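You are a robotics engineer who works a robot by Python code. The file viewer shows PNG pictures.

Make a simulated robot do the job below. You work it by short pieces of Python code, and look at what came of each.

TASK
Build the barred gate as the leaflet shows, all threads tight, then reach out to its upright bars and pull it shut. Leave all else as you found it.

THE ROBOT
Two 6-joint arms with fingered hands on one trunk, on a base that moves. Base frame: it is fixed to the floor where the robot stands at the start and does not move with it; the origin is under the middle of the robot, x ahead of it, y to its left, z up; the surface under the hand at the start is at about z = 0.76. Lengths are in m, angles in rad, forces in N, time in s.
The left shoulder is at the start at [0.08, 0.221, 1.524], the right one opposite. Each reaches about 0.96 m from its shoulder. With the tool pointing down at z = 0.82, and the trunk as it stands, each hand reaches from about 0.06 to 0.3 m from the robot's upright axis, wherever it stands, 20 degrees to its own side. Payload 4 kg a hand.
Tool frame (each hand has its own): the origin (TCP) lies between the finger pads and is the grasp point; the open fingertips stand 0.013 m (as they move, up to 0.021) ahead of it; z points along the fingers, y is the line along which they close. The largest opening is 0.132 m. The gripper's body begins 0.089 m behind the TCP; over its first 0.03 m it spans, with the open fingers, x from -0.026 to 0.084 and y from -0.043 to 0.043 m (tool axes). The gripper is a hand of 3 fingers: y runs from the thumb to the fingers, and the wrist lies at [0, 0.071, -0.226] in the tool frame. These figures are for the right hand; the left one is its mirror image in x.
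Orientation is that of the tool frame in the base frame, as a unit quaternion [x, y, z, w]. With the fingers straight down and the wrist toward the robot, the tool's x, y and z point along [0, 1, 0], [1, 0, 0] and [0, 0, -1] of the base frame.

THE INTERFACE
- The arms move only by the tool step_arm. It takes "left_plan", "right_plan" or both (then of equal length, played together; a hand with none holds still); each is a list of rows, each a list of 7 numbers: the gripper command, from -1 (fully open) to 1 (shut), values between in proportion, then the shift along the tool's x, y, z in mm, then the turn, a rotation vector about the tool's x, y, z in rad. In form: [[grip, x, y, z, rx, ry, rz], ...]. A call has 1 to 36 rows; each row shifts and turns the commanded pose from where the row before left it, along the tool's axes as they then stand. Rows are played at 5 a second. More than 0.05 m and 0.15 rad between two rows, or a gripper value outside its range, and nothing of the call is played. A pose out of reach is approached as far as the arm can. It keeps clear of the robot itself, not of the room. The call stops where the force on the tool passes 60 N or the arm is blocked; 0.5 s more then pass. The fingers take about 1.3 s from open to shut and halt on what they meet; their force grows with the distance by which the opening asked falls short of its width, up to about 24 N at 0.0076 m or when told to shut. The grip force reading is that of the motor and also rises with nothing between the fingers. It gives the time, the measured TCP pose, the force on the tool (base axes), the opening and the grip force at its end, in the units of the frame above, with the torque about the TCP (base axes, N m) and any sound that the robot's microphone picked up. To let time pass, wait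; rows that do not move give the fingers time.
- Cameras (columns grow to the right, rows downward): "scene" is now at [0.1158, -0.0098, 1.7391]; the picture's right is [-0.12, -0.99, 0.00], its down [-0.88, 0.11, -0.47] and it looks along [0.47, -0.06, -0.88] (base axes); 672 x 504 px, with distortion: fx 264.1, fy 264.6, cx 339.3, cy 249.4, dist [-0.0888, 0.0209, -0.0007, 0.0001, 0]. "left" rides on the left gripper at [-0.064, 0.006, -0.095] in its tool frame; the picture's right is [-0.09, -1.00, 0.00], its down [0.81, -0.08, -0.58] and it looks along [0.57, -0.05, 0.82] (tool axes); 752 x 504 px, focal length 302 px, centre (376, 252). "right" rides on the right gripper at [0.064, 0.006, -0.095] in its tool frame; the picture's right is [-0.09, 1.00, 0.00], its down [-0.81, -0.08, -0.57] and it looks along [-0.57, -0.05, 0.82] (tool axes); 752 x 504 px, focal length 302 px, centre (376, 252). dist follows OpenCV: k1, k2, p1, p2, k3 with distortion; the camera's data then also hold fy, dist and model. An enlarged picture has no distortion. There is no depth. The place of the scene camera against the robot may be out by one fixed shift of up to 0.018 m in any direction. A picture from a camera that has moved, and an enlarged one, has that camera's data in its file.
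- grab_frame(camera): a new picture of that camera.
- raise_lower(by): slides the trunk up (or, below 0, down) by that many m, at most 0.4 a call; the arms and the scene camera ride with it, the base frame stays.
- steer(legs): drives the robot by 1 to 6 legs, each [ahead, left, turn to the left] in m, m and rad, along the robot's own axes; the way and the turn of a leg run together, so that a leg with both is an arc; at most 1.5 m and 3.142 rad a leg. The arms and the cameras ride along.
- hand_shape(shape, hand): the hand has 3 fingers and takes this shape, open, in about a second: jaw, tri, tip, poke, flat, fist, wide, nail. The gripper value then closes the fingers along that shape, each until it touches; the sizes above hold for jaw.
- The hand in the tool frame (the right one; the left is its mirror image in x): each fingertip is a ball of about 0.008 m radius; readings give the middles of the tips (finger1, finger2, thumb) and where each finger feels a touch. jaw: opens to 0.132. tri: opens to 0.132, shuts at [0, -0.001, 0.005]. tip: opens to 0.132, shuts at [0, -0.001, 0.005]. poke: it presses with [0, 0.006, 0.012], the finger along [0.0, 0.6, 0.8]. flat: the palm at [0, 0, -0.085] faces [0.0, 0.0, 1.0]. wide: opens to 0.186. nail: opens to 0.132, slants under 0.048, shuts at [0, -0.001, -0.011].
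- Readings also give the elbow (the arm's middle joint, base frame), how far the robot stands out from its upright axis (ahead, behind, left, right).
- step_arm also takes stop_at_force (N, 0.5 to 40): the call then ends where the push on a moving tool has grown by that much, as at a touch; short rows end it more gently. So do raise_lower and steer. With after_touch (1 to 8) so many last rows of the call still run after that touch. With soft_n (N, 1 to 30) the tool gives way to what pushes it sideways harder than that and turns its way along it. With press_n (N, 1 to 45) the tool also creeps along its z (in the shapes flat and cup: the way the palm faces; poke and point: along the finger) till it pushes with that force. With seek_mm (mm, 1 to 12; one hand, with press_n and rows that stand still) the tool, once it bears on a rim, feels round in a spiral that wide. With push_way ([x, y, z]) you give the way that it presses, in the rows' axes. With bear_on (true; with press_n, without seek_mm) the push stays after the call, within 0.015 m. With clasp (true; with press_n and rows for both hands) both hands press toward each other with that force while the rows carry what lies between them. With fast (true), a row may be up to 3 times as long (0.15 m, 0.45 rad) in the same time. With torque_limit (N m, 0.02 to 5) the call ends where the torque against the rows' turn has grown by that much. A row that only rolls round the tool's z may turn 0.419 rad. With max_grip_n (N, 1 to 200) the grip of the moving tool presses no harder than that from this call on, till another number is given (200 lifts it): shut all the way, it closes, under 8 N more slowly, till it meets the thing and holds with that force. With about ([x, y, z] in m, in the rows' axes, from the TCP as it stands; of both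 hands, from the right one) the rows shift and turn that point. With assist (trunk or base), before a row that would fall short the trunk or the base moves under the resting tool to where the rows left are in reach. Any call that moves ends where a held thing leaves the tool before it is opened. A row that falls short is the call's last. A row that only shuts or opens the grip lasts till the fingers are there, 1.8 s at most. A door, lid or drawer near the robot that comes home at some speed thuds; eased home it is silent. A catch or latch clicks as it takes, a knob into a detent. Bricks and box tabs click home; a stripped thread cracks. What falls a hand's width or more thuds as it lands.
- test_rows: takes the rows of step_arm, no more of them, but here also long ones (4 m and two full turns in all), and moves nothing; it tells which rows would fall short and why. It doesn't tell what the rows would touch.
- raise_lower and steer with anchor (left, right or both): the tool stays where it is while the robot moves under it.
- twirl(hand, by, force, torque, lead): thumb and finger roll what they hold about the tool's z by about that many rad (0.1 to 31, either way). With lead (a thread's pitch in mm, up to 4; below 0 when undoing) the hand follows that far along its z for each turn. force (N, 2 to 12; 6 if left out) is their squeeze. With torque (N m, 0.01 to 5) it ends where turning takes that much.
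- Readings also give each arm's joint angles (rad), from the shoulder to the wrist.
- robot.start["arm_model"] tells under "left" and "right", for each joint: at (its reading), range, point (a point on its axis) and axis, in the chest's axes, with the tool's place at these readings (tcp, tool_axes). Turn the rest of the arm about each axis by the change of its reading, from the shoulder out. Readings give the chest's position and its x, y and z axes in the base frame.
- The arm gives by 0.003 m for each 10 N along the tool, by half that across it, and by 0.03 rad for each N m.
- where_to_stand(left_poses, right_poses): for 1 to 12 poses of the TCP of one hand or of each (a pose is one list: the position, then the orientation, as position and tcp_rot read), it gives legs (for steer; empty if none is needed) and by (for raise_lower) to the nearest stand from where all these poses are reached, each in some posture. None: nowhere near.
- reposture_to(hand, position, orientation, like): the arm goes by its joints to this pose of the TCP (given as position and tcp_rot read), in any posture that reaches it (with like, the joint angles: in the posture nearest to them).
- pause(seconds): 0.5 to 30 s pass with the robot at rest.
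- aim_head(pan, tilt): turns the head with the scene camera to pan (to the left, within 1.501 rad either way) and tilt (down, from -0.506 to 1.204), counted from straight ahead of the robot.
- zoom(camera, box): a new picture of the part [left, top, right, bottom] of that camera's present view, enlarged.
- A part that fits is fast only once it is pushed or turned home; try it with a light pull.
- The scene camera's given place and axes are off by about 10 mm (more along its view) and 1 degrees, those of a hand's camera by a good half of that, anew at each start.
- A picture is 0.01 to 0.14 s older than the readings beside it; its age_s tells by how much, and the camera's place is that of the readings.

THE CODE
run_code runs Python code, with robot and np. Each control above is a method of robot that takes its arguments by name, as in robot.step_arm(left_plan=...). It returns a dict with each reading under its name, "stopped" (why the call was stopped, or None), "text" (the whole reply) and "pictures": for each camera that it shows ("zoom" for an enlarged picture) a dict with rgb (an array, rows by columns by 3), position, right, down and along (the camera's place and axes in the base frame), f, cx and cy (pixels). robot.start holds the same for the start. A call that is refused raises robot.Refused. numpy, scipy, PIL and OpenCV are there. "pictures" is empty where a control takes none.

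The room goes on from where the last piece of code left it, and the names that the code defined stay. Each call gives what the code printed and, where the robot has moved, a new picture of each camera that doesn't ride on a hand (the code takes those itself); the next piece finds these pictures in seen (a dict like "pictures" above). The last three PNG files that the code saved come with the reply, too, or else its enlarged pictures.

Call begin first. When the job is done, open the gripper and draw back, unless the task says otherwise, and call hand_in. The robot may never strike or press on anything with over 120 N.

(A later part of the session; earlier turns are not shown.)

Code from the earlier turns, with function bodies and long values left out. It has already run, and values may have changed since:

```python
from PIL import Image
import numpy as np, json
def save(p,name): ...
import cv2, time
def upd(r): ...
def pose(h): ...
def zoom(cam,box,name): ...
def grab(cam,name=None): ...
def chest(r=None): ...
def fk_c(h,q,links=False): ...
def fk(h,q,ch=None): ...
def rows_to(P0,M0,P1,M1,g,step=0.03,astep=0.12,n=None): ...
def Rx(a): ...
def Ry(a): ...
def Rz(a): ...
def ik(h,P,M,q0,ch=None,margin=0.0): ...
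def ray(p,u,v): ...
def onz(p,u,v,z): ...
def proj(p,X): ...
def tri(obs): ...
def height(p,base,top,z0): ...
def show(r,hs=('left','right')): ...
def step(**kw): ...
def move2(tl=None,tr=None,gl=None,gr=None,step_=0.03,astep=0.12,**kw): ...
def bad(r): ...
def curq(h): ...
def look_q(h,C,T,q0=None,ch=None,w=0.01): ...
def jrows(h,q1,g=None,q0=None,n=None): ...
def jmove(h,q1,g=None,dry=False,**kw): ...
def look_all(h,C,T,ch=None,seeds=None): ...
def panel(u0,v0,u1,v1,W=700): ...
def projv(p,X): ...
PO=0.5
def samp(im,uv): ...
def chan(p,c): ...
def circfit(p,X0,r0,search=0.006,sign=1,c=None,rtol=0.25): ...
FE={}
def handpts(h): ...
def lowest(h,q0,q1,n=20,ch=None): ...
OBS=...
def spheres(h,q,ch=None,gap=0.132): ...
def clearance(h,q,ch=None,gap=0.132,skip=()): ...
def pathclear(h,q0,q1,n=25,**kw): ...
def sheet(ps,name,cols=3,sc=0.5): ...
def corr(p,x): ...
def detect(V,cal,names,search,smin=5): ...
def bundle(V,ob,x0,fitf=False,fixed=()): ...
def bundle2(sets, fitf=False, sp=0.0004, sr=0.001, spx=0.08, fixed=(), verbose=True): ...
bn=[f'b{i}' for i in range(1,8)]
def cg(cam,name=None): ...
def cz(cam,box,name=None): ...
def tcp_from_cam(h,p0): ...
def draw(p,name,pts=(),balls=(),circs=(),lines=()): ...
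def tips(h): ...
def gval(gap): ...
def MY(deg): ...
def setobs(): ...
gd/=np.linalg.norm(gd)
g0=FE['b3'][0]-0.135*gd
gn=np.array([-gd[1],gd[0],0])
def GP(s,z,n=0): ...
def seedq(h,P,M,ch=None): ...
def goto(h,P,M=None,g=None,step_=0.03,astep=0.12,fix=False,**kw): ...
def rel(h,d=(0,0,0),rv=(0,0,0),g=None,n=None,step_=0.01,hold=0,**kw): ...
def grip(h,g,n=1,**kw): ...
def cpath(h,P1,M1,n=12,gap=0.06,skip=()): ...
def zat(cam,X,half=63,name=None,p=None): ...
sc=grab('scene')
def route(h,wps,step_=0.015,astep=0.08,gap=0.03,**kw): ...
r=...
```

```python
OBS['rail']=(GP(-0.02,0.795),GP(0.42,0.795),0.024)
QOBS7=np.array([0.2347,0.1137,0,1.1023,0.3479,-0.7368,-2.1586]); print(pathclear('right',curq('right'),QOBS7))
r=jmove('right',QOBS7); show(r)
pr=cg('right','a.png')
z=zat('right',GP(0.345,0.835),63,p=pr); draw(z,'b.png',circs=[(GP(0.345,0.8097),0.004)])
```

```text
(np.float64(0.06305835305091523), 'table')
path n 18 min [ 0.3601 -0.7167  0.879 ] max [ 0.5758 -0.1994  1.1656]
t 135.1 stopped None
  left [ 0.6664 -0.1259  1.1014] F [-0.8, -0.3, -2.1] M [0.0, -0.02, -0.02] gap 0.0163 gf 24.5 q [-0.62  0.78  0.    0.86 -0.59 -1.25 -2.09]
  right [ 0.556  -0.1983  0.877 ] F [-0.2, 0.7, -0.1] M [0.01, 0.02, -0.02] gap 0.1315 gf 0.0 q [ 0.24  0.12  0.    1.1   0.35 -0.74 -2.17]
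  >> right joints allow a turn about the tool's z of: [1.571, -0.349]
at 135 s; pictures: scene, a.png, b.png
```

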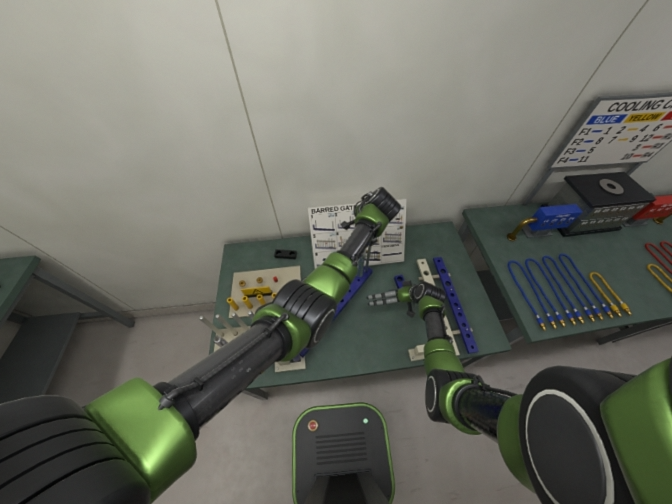

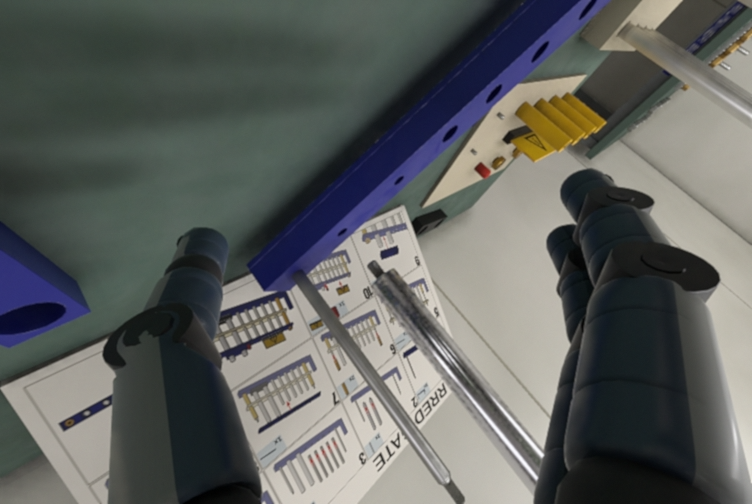

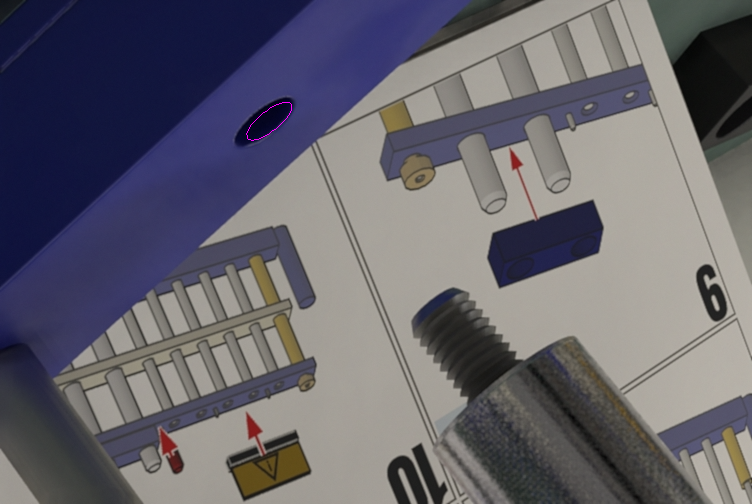

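```python
def pview(p,X,e1,e2,hw,hh=None,W=500,grid=0.005,marks=True):
    hh=hh or hw; Hh=int(W*hh/hw); a=(np.arange(W)+0.5)/W*2*hw-hw; b=hh-(np.arange(Hh)+0.5)/Hh*2*hh
    Xs=np.array(X)+a[None,:,None]*np.array(e1)+b[:,None,None]*np.array(e2); uv=(projv(p,Xs)-PO).astype(np.float32)
    im=cv2.remap(np.asarray(p['rgb']).astype('uint8'),uv[...,0],uv[...,1],cv2.INTER_CUBIC)
    if marks:
        s=W/2/hw; ov=im.copy()
        for k in range(-int(hw/grid),int(hw/grid)+1):
            x=int(round(W/2+k*grid*s-0.5)); cv2.line(ov,(x,0),(x,Hh),(255,0,0) if k==0 else (255,255,0),1)
        for k in range(-int(hh/grid),int(hh/grid)+1):
            y=int(round(Hh/2+k*grid*s-0.5)); cv2.line(ov,(0,y),(W,y),(255,0,0) if k==0 else (255,255,0),1)
        im=cv2.addWeighted(ov,0.35,im,0.65,0)
    return im
EZ=np.array([0,0,1.])
def side_e(p,X):
    a=np.array(X)-p['position']; a[2]=0; a/=np.linalg.norm(a); return np.array([a[1],-a[0],0])
def vview(p,X,hw,hh=None,**kw): return pview(p,X,side_e(p,X),EZ,hw,hh,**kw)
def hview(p,X,hw,hh=None,**kw): return pview(p,X,gd,gn,hw,hh,**kw)
def gam(im,g=0.65): return (255*(im/255.)**g).astype('uint8')
def hs(ims,name):
    Hh=max(i.shape[0] for i in ims); Image.fromarray(np.hstack([np.pad(i,((0,Hh-i.shape[0]),(0,4),(0,0))) for i in ims])).save(name)
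o,d=ray(z,437,301); print('stub end z',(o+d*np.linalg.norm((GP(0.345,0)-o)[:2])/np.linalg.norm(d[:2])))
o,d=ray(z,500,388); print('shoulder z',(o+d*np.linalg.norm((GP(0.345,0)-o)[:2])/np.linalg.norm(d[:2])))
r=rel('left',[0,0,-0.032],step_=0.006,hold=3); show(r,['left'])
zr=zat('right',GP(0.345,0.82),63,p=pr); pl_=cg('left'); zl=zat('left',GP(0.32,0.81),63,p=pl_)
print(side_e(zr,GP(0.345,0.81)))
hs([gam(vview(zr,GP(0.345,0.8097),0.025)),gam(hview(zl,GP(0.345,0.829),0.025))],'a.png'); save(zl,'b.png')
```

```text
stub end z [ 0.666  -0.1247  0.8461]
shoulder z [ 0.6665 -0.1253  0.8612]
t 137.6 stopped None
  left [ 0.667  -0.1242  1.069 ] F [-0.5, 0.3, -2.4] M [0.02, -0.04, -0.01] gap 0.0163 gf 24.0 q [-0.62  0.79  0.    0.74 -0.62 -1.16 -2.03]
  >> left joints allow a turn about the tool's z of: [0.698, -0.349]
[ 0.6114 -0.7914  0.    ]
at 138 s; pictures: scene, a.png, b.png
```

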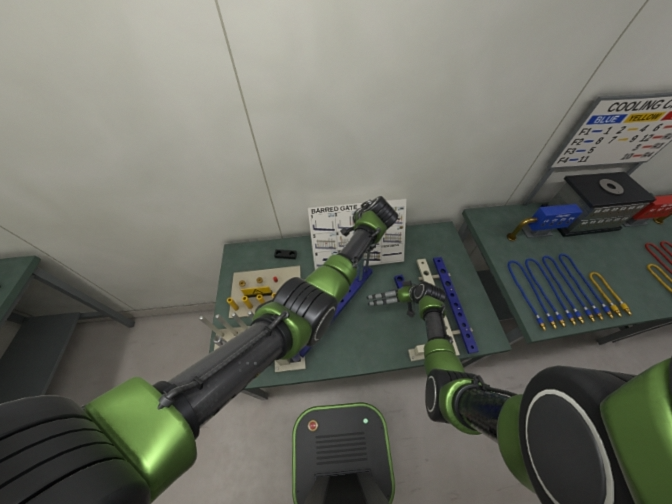

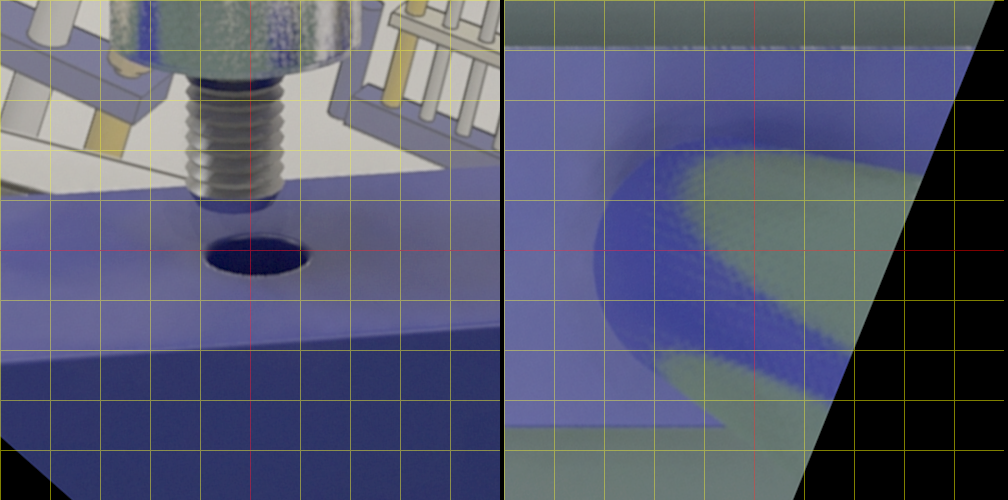

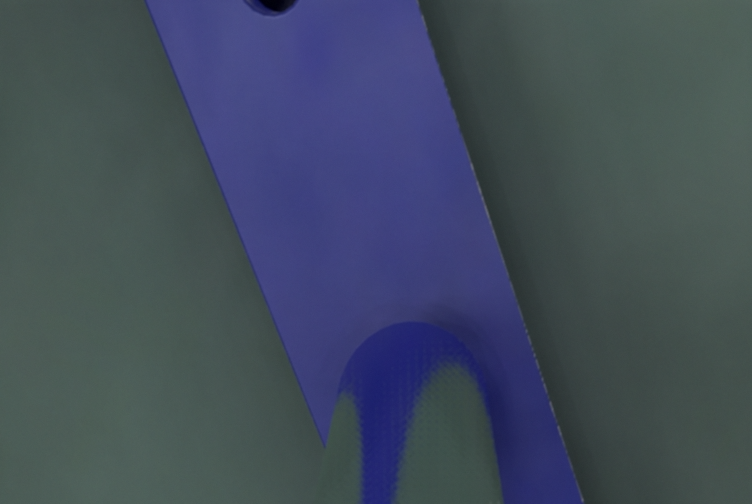

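```python
r=rel('left',0.0027*gd+0.002*gn+[0,0,-0.002],step_=0.002,hold=3); show(r,['left'])
def look_bar(s,zs,rad,half=0.025):
    zr=zat('right',GP(s,0.82),63); zl=zat('left',GP(s-0.025,0.81),63)
    a=gam(vview(zr,GP(s,0.8097),half)); b=gam(hview(zl,GP(s,zs),half)); cv2.circle(b,(250,250),int(round(rad/half*250)),(0,255,0),1)
    c=gam(hview(zl,GP(s-0.02,0.8097),half*2))
    hs([a,b,c],'a.png'); return zr,zl
zr,zl=look_bar(0.345,0.8275,0.0125)
```

```text
t 138.6 stopped None
  left [ 0.6698 -0.1267  1.0669] F [0.2, 0.0, -1.9] M [-0.01, 0.0, 0.02] gap 0.0163 gf 23.9 q [-0.62  0.81  0.    0.7  -0.62 -1.14 -2.02]
  >> left joints allow a turn about the tool's z of: [0.698, -0.175]
at 139 s; pictures: scene, a.png
```

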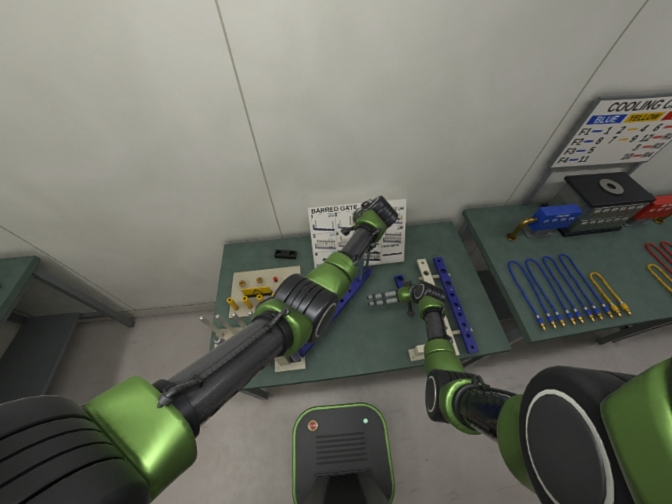

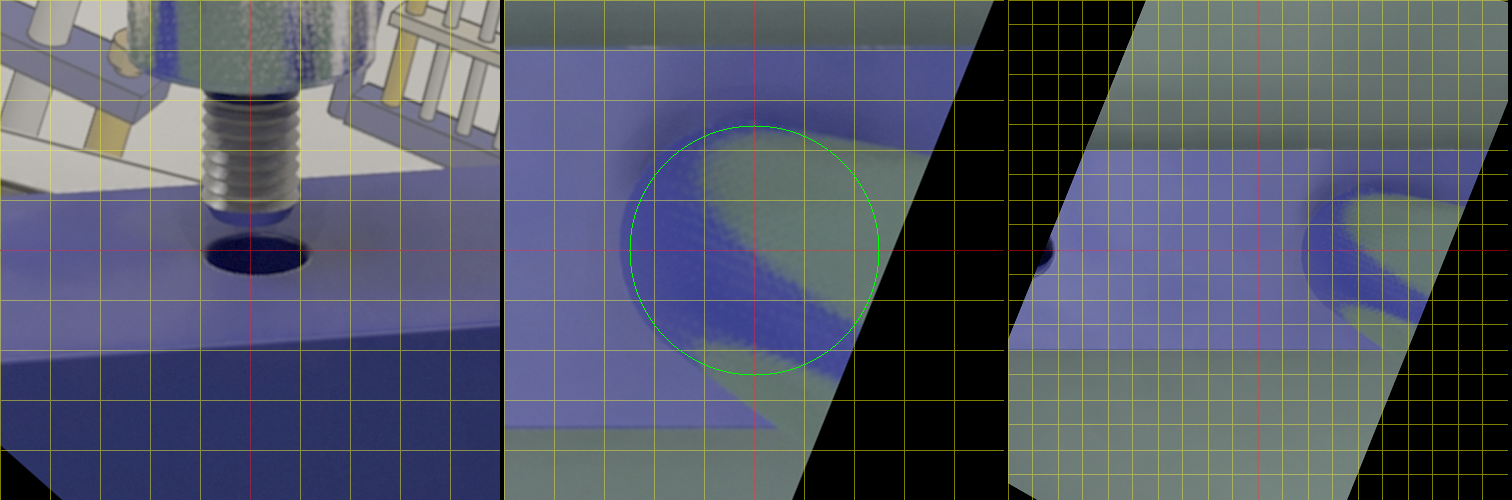

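```python
r=rel('left',0.0005*gd,hold=2)
r=rel('left',[0,0,-0.010],step_=0.001,stop_at_force=3); show(r,['left'])
r=upd(robot.pause(seconds=0.6)); show(r,['left'])
zr,zl=look_bar(0.345,0.823,0.0125)
```

```text
t 141.7 stopped None
  left [ 0.6705 -0.1269  1.0565] F [-0.2, 0.3, -2.8] M [0.02, 0.01, 0.0] gap 0.0163 gf 24.3 q [-0.62  0.83  0.    0.63 -0.63 -1.11 -1.99]
  >> left joints allow a turn about the tool's z of: [0.698, -0.175]
t 142.3 stopped None
  left [ 0.6707 -0.127   1.0567] F [-0.9, -0.3, -2.1] M [-0.02, 0.0, 0.0] gap 0.0163 gf 23.9 q [-0.62  0.83  0.    0.63 -0.63 -1.11 -1.99]
at 142 s; pictures: scene, a.png
```

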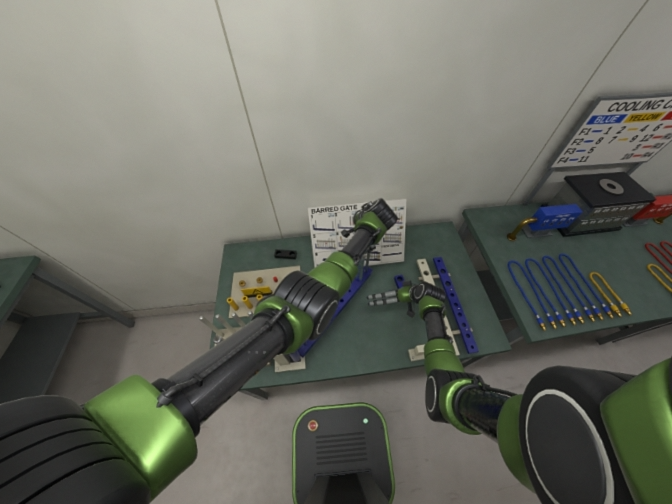

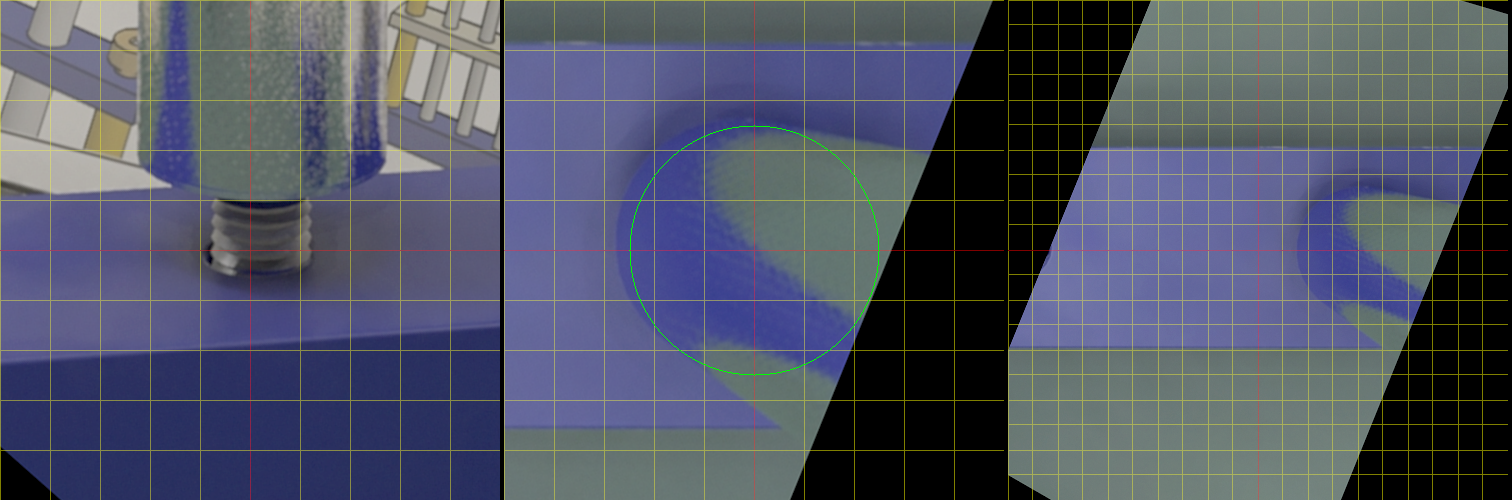

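```python
r=rel('left',[-0.0012,0.0004,-0.008],step_=0.0007,stop_at_force=3); show(r,['left'])
r=upd(robot.pause(seconds=0.6)); show(r,['left'])
zr=zat('right',GP(0.345,0.82),63); hs([gam(vview(zr,GP(0.345,0.8097),0.025))],'a.png')
```

```text
t 144.7 stopped stopped in row 9 (left hand): the force on the tool changed by as much as was asked; the commanded pose now lies on the row's line, as far along as the tool got
  left [ 0.6699 -0.1268  1.0528] F [0.4, 1.4, -1.1] M [0.02, -0.02, 0.0] gap 0.0164 gf 24.0 q [-0.62  0.83  0.    0.63 -0.64 -1.1  -1.98]
  >> left joints allow a turn about the tool's z of: [0.698, -0.175] | stopped in row 9 (left hand): the force on the tool changed by as much as was asked; the commanded pose now lies on the row's line, as far along as the tool got
t 145.3 stopped None
  left [ 0.67   -0.1268  1.0528] F [-1.0, 1.6, -1.0] M [0.02, 0.05, -0.01] gap 0.0164 gf 24.2 q [-0.62  0.83  0.    0.62 -0.64 -1.1  -1.98]
at 145 s; pictures: scene, a.png
```

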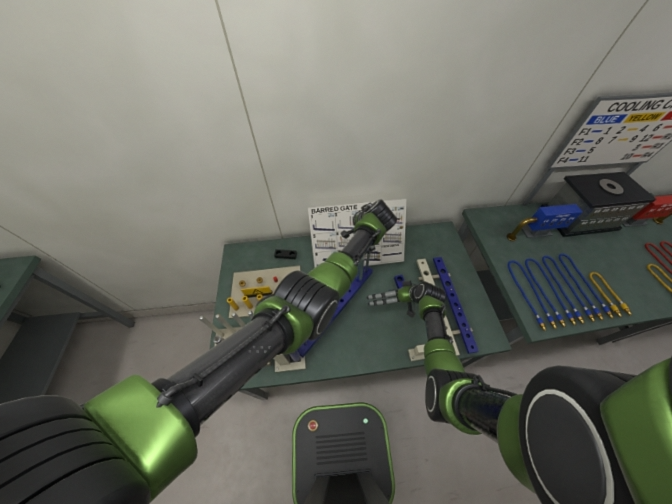

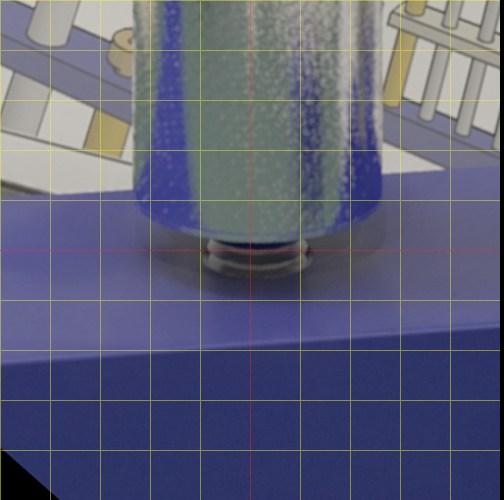

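```python
r=grip('left',1,n=5,press_n=2); show(r,['left'])
r=upd(robot.twirl(hand='left',by=6.3,force=8,lead=1.5)); show(r,['left'])
zr=zat('right',GP(0.345,0.82),63); hs([gam(vview(zr,GP(0.345,0.8097),0.025)),cg('left')['rgb']],'a.png')
```

```text
t 146.4 stopped None
  left [ 0.6702 -0.1268  1.0527] F [-2.3, 1.4, 0.3] M [-0.01, 0.02, -0.03] gap 0.0164 gf 23.6 q [-0.62  0.83  0.    0.61 -0.64 -1.1  -1.98]
  >> left joints allow a turn about the tool's z of: [0.698, -0.175]
t 149.0 stopped the wrist has no room to roll
  left [ 0.6695 -0.125   1.0541] F [-1.5, 3.1, 1.3] M [-0.01, 0.05, 0.01] gap 0.0164 gf 7.7 q [-0.62  0.84  0.    0.61 -0.64 -1.1  -1.98]
  >> fingers rolled: 0.0 | strokes: 0 | stopped: the wrist has no room to roll
at 149 s; pictures: scene, a.png
```

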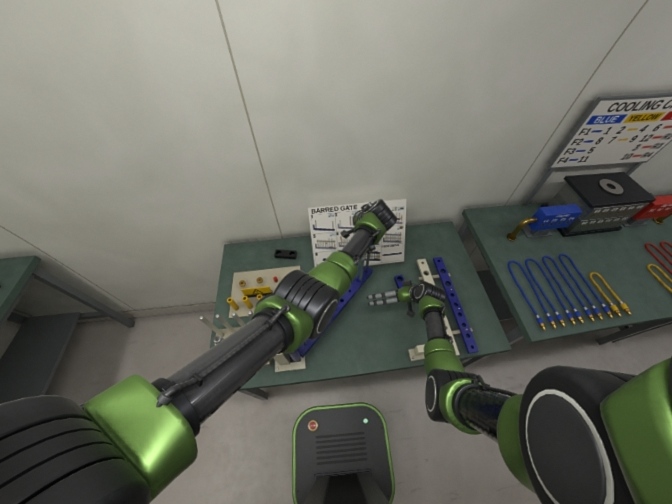

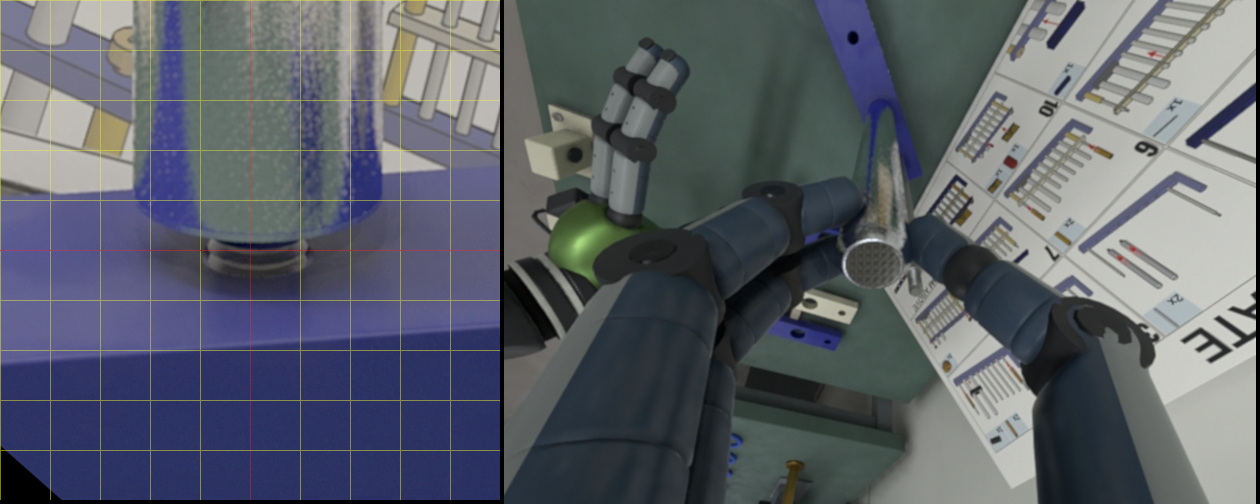

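```python
def yawrange(h,P,ch,y0,q0):
    q,e=ik(h,np.array(P),MY(y0),q0,ch,0.05)
    if e>1e-3: return None
    out=[]
    for sg in [-1,1]:
        qq=q.copy(); y=y0
        while abs(y-y0)<340:
            q2,e=ik(h,np.array(P),MY(y+sg*8),qq,ch,0.05)
            if e>1e-3 or q2[3]<0.35: break
            qq=q2;y+=sg*8
        out.append(y)
    return out
cp,cR=chest(); P,_=pose('left')
for dx,dy,dz in [(0,0,-0.1),(0,0,-0.2),(0,-0.1,0),(0,-0.2,0),(0,-0.3,0),(0,-0.1,-0.1),(0.03,-0.2,0)]:
    print(dx,dy,dz,yawrange('left',P,(cp+[dx,dy,dz],cR),-150,curq('left')))
```

```text
0 0 -0.1 [-198, -126]
0 0 -0.2 [-198, -102]
0 -0.1 0 [-190, -110]
0 -0.2 0 [-182, -70]
0 -0.3 0 [-174, -46]
0 -0.1 -0.1 [-190, -86]
0.03 -0.2 0 [-182, -70]
at 149 s; pictures: none, as the robot has not moved
```

```python
z=cz('scene',[225,340,505,500],'a.png'); print(z['rgb'].shape)
sc=grab('scene')
for zz in [0,0.15,0.25,0.3]: print(zz,onz(sc,340,403,zz),onz(sc,293,440,zz),onz(sc,394,440,zz))
print(onz(sc,265,398,0),onz(sc,437,374,0))
```

```text
(506, 672, 3)
0 [ 0.2709 -0.028   0.    ] [0.1021 0.26   0.    ] [ 0.0446 -0.3171  0.    ]
0.15 [ 0.2589 -0.0266  0.15  ] [0.1041 0.2375 0.15  ] [ 0.0513 -0.2917  0.15  ]
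0.25 [ 0.2509 -0.0256  0.25  ] [0.1054 0.2226 0.25  ] [ 0.0558 -0.2748  0.25  ]
0.3 [ 0.2469 -0.0251  0.3   ] [0.1061 0.2151 0.3   ] [ 0.0581 -0.2663  0.3   ]
[0.3385 0.4299 0.    ] [ 0.3682 -0.6668  0.    ]
at 149 s; pictures: a.png
```

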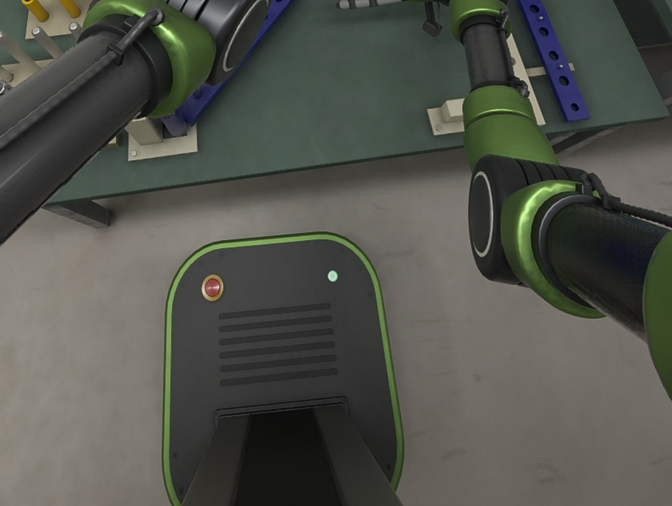

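```python
cp,cR=chest(); Pr,Mr=pose('right')
for dy in [-0.07,-0.14,-0.2]:
    q,e=ik('right',Pr,Mr,curq('right'),(cp+[0,dy,0],cR)); print(q,e)
r=grip('left',gval(0.036)); show(r,['left'])
zr=zat('right',GP(0.345,0.82),63); hs([gam(vview(zr,GP(0.345,0.8097),0.025)),cg('left')['rgb']],'a.png')
```

```text
[ 0.0571  0.0929  0.      1.1236  0.2238 -0.6966 -1.9191] 4.1978207223528686e-11
[-0.1266  0.1004  0.      1.1141  0.0779 -0.6685 -1.6492] 7.21190857239008e-12
[-0.278   0.1376  0.      1.0667 -0.0504 -0.6564 -1.4188] 4.4281261099945274e-08
t 151.2 stopped None
  left [ 0.6691 -0.1251  1.0546] F [0.7, -0.2, -0.1] M [0.0, 0.03, -0.02] gap 0.0352 gf 0.1 q [-0.62  0.83  0.    0.63 -0.64 -1.1  -1.98]
  >> left joints allow a turn about the tool's z of: [0.698, -0.175]
at 151 s; pictures: scene, a.png
```

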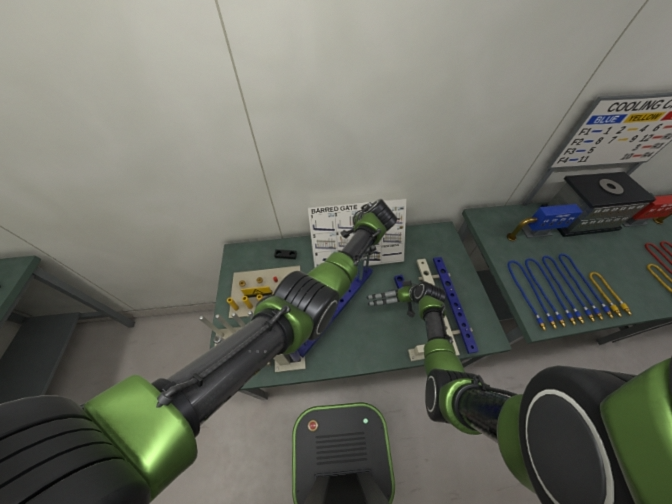

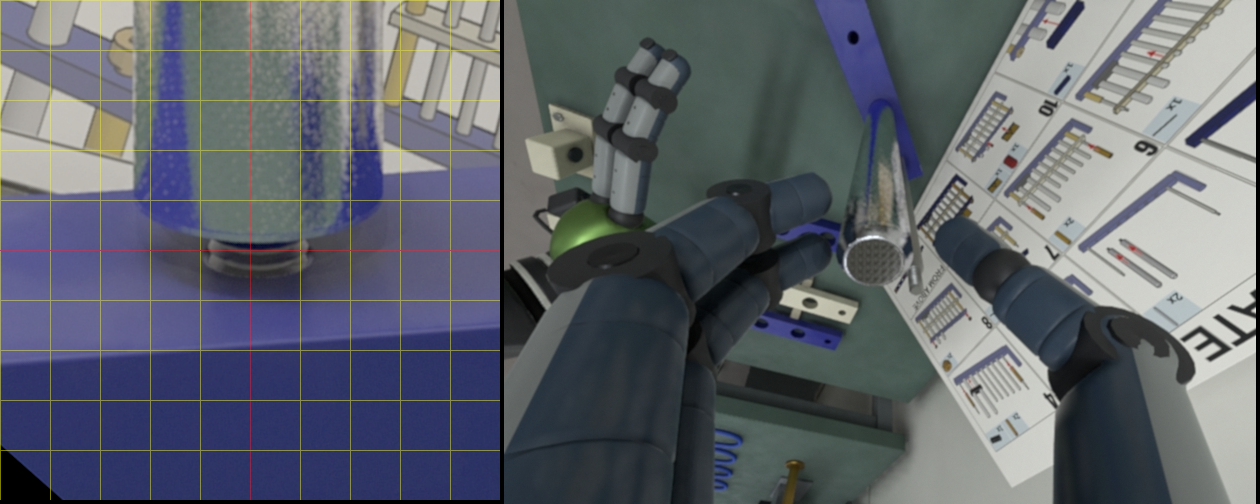

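```python
grip('left',gval(0.06))
r=upd(robot.steer(legs=[[0,-0.2,0]],anchor='both')); show(r); print(r['robot x, y, heading'],r['chest position'],r['chest axes'])
def locate(p,names,search=0.005,smin=4):
    out={}
    for k in names:
        X,rr,c=FE[k][:3]; sg=FE[k][3] if len(FE[k])>3 else 1
        uv=projv(p,X)
        if (X-p['position'])@p['along']<0.03 or not(8<uv[0]<p['rgb'].shape[1]-8 and 8<uv[1]<p['rgb'].shape[0]-8): continue
        C,r_,s,e=circfit(p,X,rr,search,sign=sg,c=c,rtol=0.15)
        if s>smin and e<0.3: out[k]=C; print('  ',k,'off mm',np.round((C-X)[:2]*1000,1),'dia',round(r_*2000,1),round(s,1),round(e,2))
    return out
p=cg('left'); locate(p,bn+['c4','c5','c6','c7','c8']); 
zr=zat('right',GP(0.345,0.82),63); hs([gam(vview(zr,GP(0.345,0.8097),0.025)),p['rgb']],'a.png')
```

```text
t 156.7 stopped None
  left [ 0.6684 -0.1221  1.0546] F [0.0, -0.1, 0.0] M [-0.01, 0.01, 0.01] gap 0.0595 gf 0.1 q [-0.31  0.46  0.    1.26 -0.44 -1.18 -2.42]
  right [ 0.5571 -0.1954  0.8751] F [0.3, -0.1, 1.2] M [0.0, 0.02, 0.0] gap 0.1315 gf 0.0 q [-0.28  0.13  0.    1.08 -0.05 -0.65 -1.42]
[-0.0007, -0.1991, 0.004] [0.005, -0.1987, 1.5847] [[1.0, 0.0015, -0.0026], [-0.0015, 1.0, -0.0002], [0.0026, 0.0002, 1.0]]
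   b6 off mm [-1.3  0.8] dia 9.5 8.4 0.04
   c6 off mm [-1.2  0.6] dia 24.8 7.7 0.06
   c7 off mm [-1.2  0.7] dia 24.6 7.8 0.08
   c8 off mm [-1.3  0.9] dia 10.8 7.5 0.06
at 157 s; pictures: scene, a.png
```

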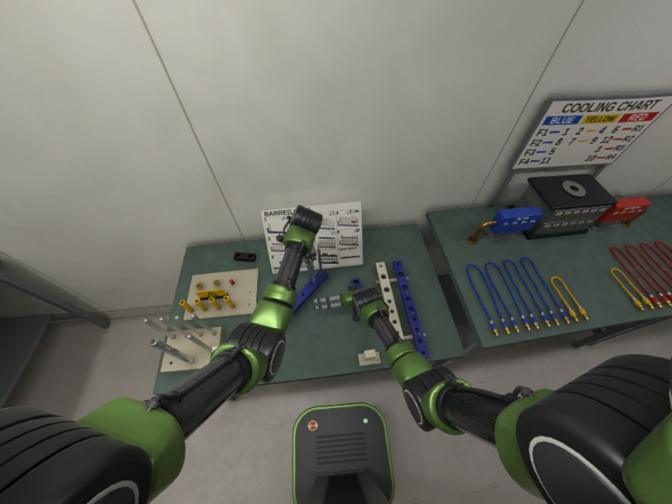

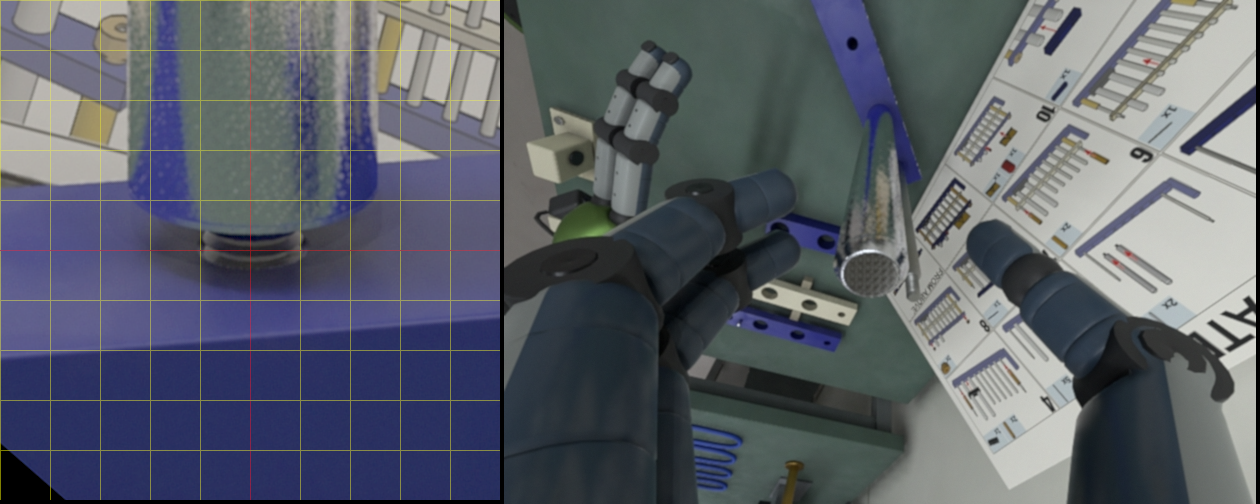

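```python
X=GP(0.345,1.053)
r=goto('left',X-0.0012*MY(-120)[:,1],MY(-120),astep=0.08); show(r,['left'])
p=cg('left'); z=zat('left',GP(0.345,1.066),63,p=p)
im=gam(hview(z,GP(0.345,1.066),0.02)); cv2.circle(im,(250,250),int(0.0095/0.02*250),(0,255,0),1); hs([im,z['rgb']],'a.png')
```

```text
t 159.6 stopped None
  left [ 0.6682 -0.1254  1.0509] F [-0.3, -0.2, 0.5] M [-0.01, 0.01, 0.01] gap 0.0595 gf 0.1 q [-0.36  0.61  0.    1.02 -0.69 -1.51 -1.73]
  >> left joints allow a turn about the tool's z of: [1.047, -0.873]
at 160 s; pictures: scene, a.png
```

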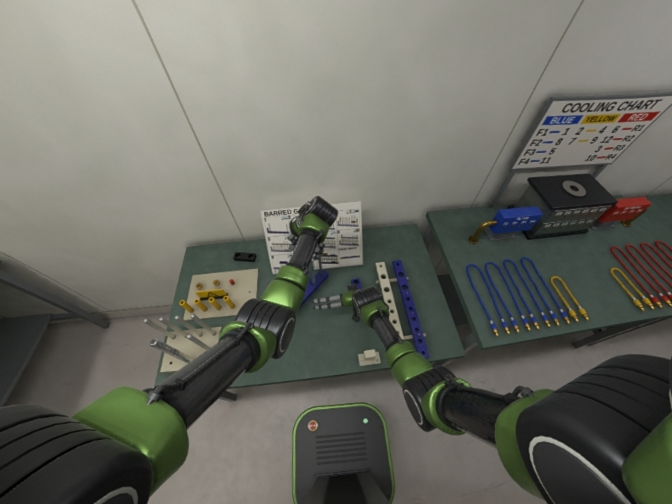

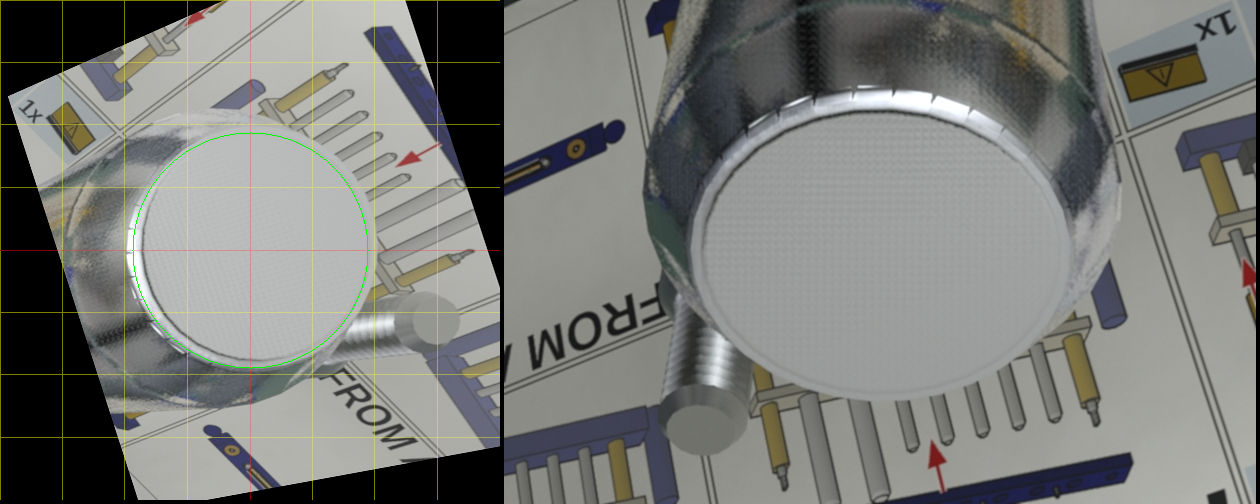

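```python
r=upd(robot.twirl(hand='left',by=6.3,force=10,lead=1.5)); show(r,['left']); print(pose('left')[1])
zr=zat('right',GP(0.345,0.82),63); hs([gam(vview(zr,GP(0.345,0.8097),0.025)),cg('left')['rgb']],'a.png')
```

```text
t 208.1 stopped None
  left [ 0.6662 -0.1296  1.0468] F [0.3, 0.1, 0.2] M [-0.01, 0.02, -0.01] gap 0.0216 gf 0.2 q [-0.37  0.61  0.    1.01 -0.68 -1.5  -1.74]
  >> fingers rolled: 6.301 | strokes: 7
[[ 0.8552 -0.5181 -0.0142]
 [-0.5183 -0.8552 -0.0064]
 [-0.0089  0.0129 -0.9999]]
at 208 s; pictures: scene, a.png
```

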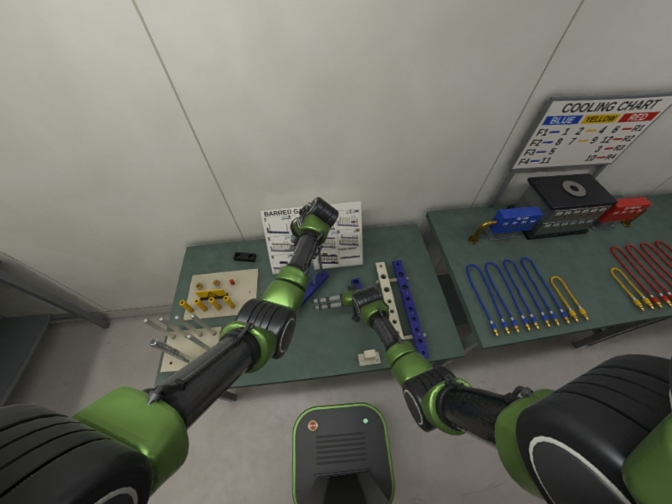

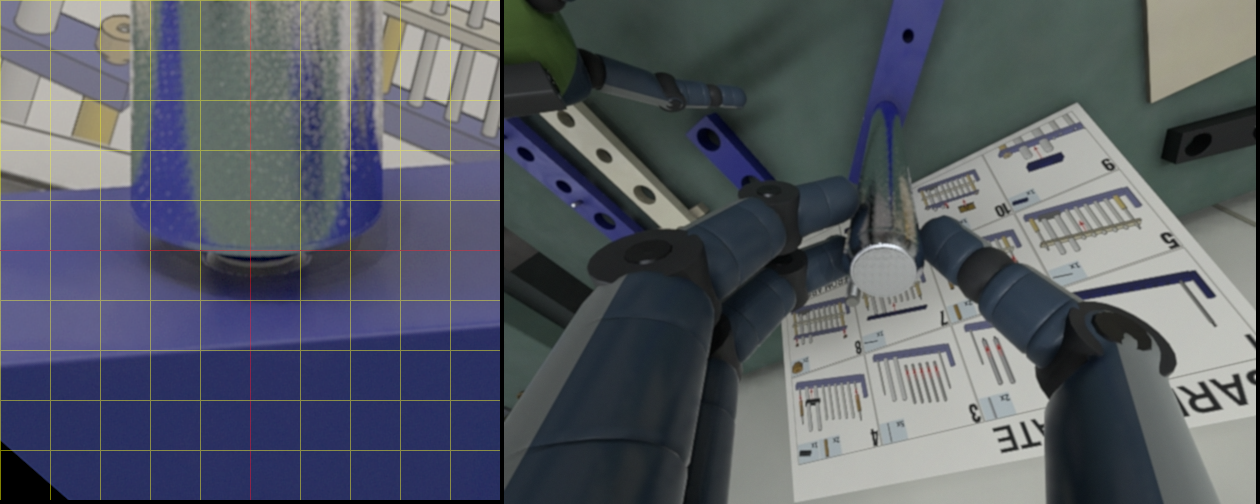

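```python
r=upd(robot.twirl(hand='left',by=12,force=10,lead=1.5,torque=0.4)); show(r,['left']); print(pose('left')[1])
zr=zat('right',GP(0.345,0.82),63); p=cg('left'); locate(p,bn,0.012); hs([gam(vview(zr,GP(0.345,0.8097),0.025)),p['rgb']],'a.png')
```

```text
t 273.5 stopped None
  left [ 0.6654 -0.1302  1.0398] F [-0.6, 0.3, -0.9] M [-0.01, -0.01, -0.01] gap 0.0259 gf 0.1 q [-0.33  0.46  0.    1.23 -0.44 -1.14 -2.43]
  >> fingers rolled: 9.076 | strokes: 9
[[ 0.306  -0.952  -0.0076]
 [-0.952  -0.306   0.0031]
 [-0.0053  0.0063 -1.    ]]
   b6 off mm [-3.8 -3.3] dia 9.5 8.1 0.04
at 274 s; pictures: scene, a.png
```

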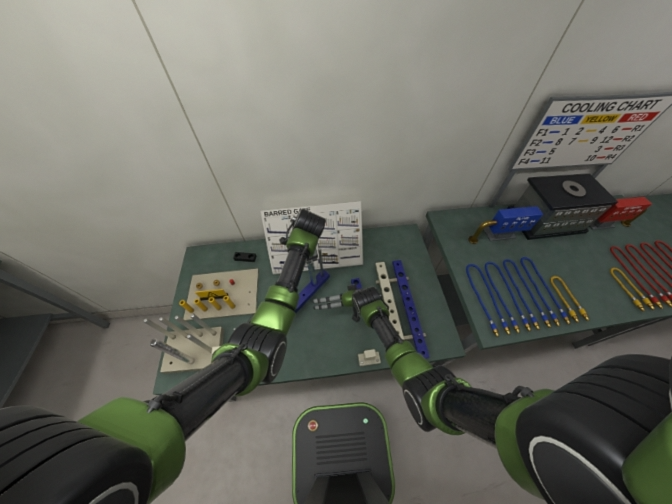

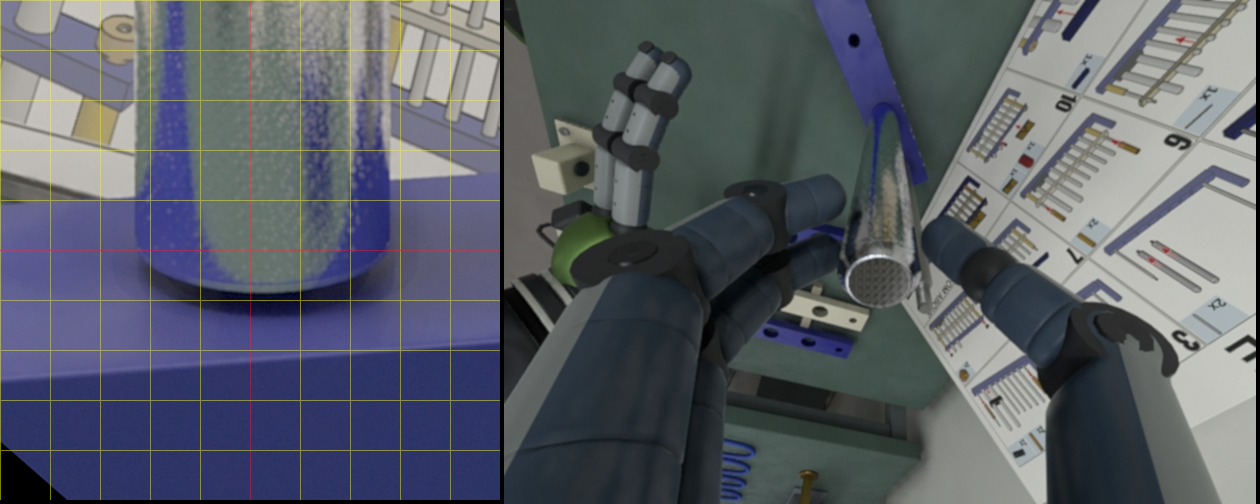

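```python
HINGE=g0-0.055*gd; GA=np.arctan2(gd[1],gd[0]); SB=[0.045,0.09,0.135,0.18,0.225,0.28,0.345]
GOBS={'post1':(0,1.02,0.006),'post2':(0.4,1.02,0.006)}
def setgate(a):
    global GA,gd,gn,g0
    GA=a; gd=np.array([np.cos(a),np.sin(a),0]); gn=np.array([-gd[1],gd[0],0]); g0=HINGE+0.055*gd
    for i,s in enumerate(SB): FE[f'b{i+1}'][0]=GP(s,0.8097)
    for k,(s,zt,r_) in GOBS.items(): OBS[k]=(GP(s,0.76),GP(s,zt),r_)
    OBS['rail']=(GP(-0.02,0.795),GP(0.42,0.795),0.024)
def gate_from(p,names=None,search=0.01):
    o=locate(p,names or bn,search)
    if not o: print('no holes'); return
    w=np.array([SB[int(k[1])-1]+0.055 for k in o]); n=np.array([(C-HINGE)@gn for C in o.values()])
    setgate(GA+(w@n)/(w@w)); print('gate angle',np.degrees(GA))
for i in (6,7): FE[f'b{i}'][1]=0.0048
gate_from(p)
X=GP(0.345,1.044)
r=goto('left',X-0.0012*MY(-122)[:,1],MY(-122),g=gval(0.04),astep=0.08); show(r,['left'])
r=upd(robot.twirl(hand='left',by=9,force=12,lead=1.5,torque=0.4)); show(r,['left'])
p=cg('left'); gate_from(p); zr=zat('right',GP(0.345,0.82),63);  hs([gam(vview(zr,GP(0.345,0.8097),0.025)),p['rgb']],'a.png')
```

```text
b6 off mm [-3.8 -3.3] dia 9.5 8.1 0.04
gate angle -43.11677157606421
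t 275.8 stopped None
  left [ 0.6638 -0.1295  1.0454] F [-0.6, 0.5, 0.6] M [0.0, 0.02, 0.04] gap 0.0403 gf 0.0 q [-0.38  0.59  0.    1.03 -0.69 -1.49 -1.74]
  >> left joints allow a turn about the tool's z of: [1.047, -0.873]
t 343.4 stopped None
  left [ 0.662  -0.1339  1.0389] F [0.3, 0.0, -0.8] M [-0.01, -0.01, -0.02] gap 0.025 gf 0.1 q [-0.35  0.46  0.    1.22 -0.5  -1.17 -2.34]
  >> fingers rolled: 9.006 | strokes: 9
   b6 off mm [-1.2  0.3] dia 9.5 8.2 0.02
gate angle -43.22256726779638
at 343 s; pictures: scene, a.png
```

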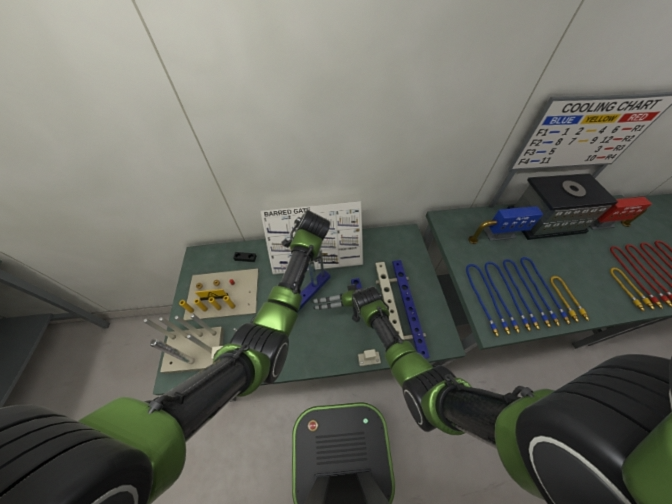

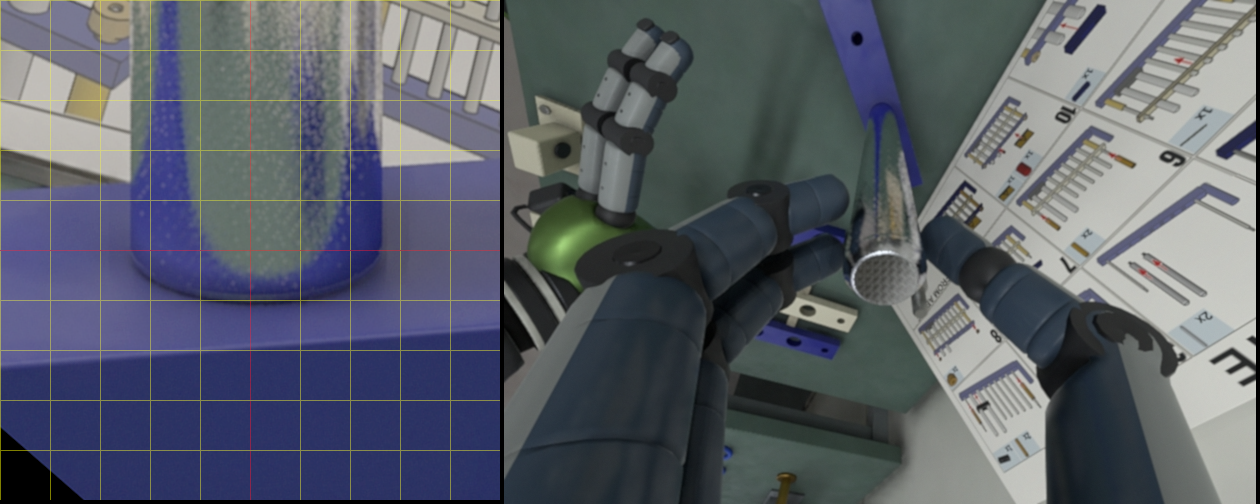

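```python
def yaw_of(h):
    M=pose(h)[1]; return np.degrees(np.arctan2(M[1,1],M[0,1]))
def stroke_probe(h,X,y0,total=1.0,dth=0.1,gap=0.04,yoff=0.0012,tl=None,tmax=0.7):
    grip(h,gval(gap)); r=goto(h,X-yoff*MY(y0)[:,1],MY(y0),astep=0.12,fix=True)
    r=grip(h,1,max_grip_n=200); r=grip(h,1,n=4); m0=r[h+'_moment'][2]; print('grip',r[h+'_finger_gap'],r[h+'_grasp_force'],r[h+'_force'],r[h+'_moment'])
    for i in range(int(round(total/dth))):
        r=step(**{h+'_plan':[[1,0,0,0,0,0,dth],[1,0,0,0,0,0,0],[1,0,0,0,0,0,0],[1,0,0,0,0,0,0]]})
        ex=[l for l in r['text'].split('\n') if 'sound' in l or 'hear' in l or 'reach' in l]
        print(round(yaw_of(h),1),r[h+'_moment'],r[h+'_force'],r[h+'_finger_gap'],ex)
        if bad(r) or r[h+'_moment'][2]-m0>tmax: break
    return r
r=stroke_probe('left',GP(0.345,1.044),-100,total=0.8)
```

```text
grip 0.0174 24.1 [0.9, -1.6, 0.1] [-0.08, 0.01, 0.02]
-105.7 [-0.05, -0.01, 0.02] [0.9, -2.6, -0.7] 0.0174 []
-111.6 [-0.06, 0.0, 0.03] [2.9, -3.5, -1.5] 0.0171 []
-117.1 [-0.07, 0.0, 0.04] [3.5, -3.7, -1.1] 0.017 []
-122.8 [-0.01, -0.01, 0.02] [3.9, -2.7, -0.1] 0.0168 []
-128.5 [-0.01, 0.01, 0.02] [3.9, -4.1, -1.6] 0.0168 []
-134.3 [0.0, 0.01, 0.08] [4.0, -4.5, -1.0] 0.0168 []
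-140.1 [-0.02, 0.0, 0.07] [4.1, -6.0, -0.8] 0.0167 []
-145.9 [-0.03, 0.02, 0.07] [4.0, -5.8, -0.6] 0.0167 []
at 358 s; pictures: scene
```

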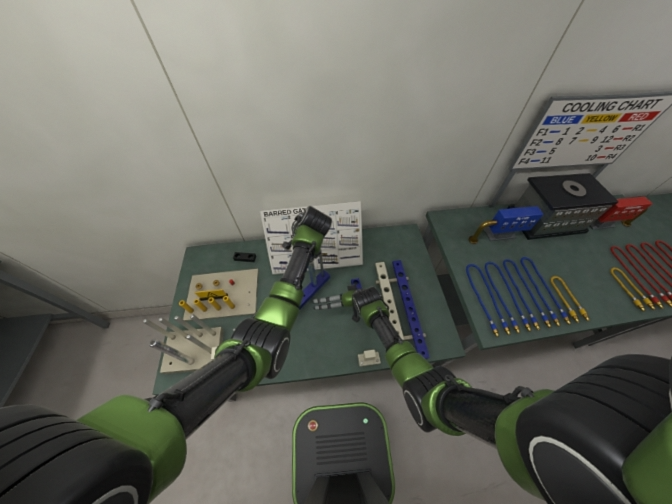

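```python
def extra(r):
    std=('t:','left_','right_','trunk travel','robot x','stands out','chest ','head pan','left joints allow','right joints allow')
    return [l for l in r['text'].split('\n') if not l.startswith(std)]
def stroke(h,X,y0,total=1.0,tl=0.35,gap=0.04,yoff=0.0012,dth=0.1,lead=0.0,gn_=200):
    grip(h,gval(gap)); r=goto(h,X-yoff*MY(y0)[:,1],MY(y0),astep=0.14)
    r=grip(h,1,max_grip_n=gn_); r=grip(h,1,n=3); f0=r[h+'_force']; ya=yaw_of(h); n=int(round(total/dth))
    r=step(**{h+'_plan':[[1,0,0,lead*dth/6.283,0,0,dth]]*n},torque_limit=tl,about=[0,yoff,0])
    print('turned',round((ya-yaw_of(h))%360,1),'F0',f0,'F',r[h+'_force'],'M',r[h+'_moment'],'gap',r[h+'_finger_gap'],extra(r))
    return r
for i in range(3):
    r=stroke('left',GP(0.3455,1.044),-100)
    if r['stopped']: break
grip('left',gval(0.04))
p=cg('left'); gate_from(p); zr=zat('right',GP(0.345,0.82),63);  hs([gam(vview(zr,GP(0.345,0.8097),0.025)),p['rgb']],'a.png')
```

```text
turned 56.8 F0 [0.0, -0.5, 0.1] F [2.3, -3.0, -0.7] M [-0.08, 0.06, 0.35] gap 0.018 []
turned 56.6 F0 [-0.2, -1.4, 0.1] F [6.4, -9.1, -0.3] M [-0.03, 0.03, 0.28] gap 0.0153 []
turned 18.6 F0 [-2.5, -0.1, -1.1] F [-4.4, 4.0, -0.8] M [-0.1, 0.05, -0.08] gap 0.0163 ['stopped in row 5 (left hand): the torque grew by the amount asked; the commanded pose is now the measured one']
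   b6 off mm [-1.1  0.5] dia 9.6 7.8 0.05
gate angle -43.29132293957351
at 392 s; pictures: scene, a.png
```

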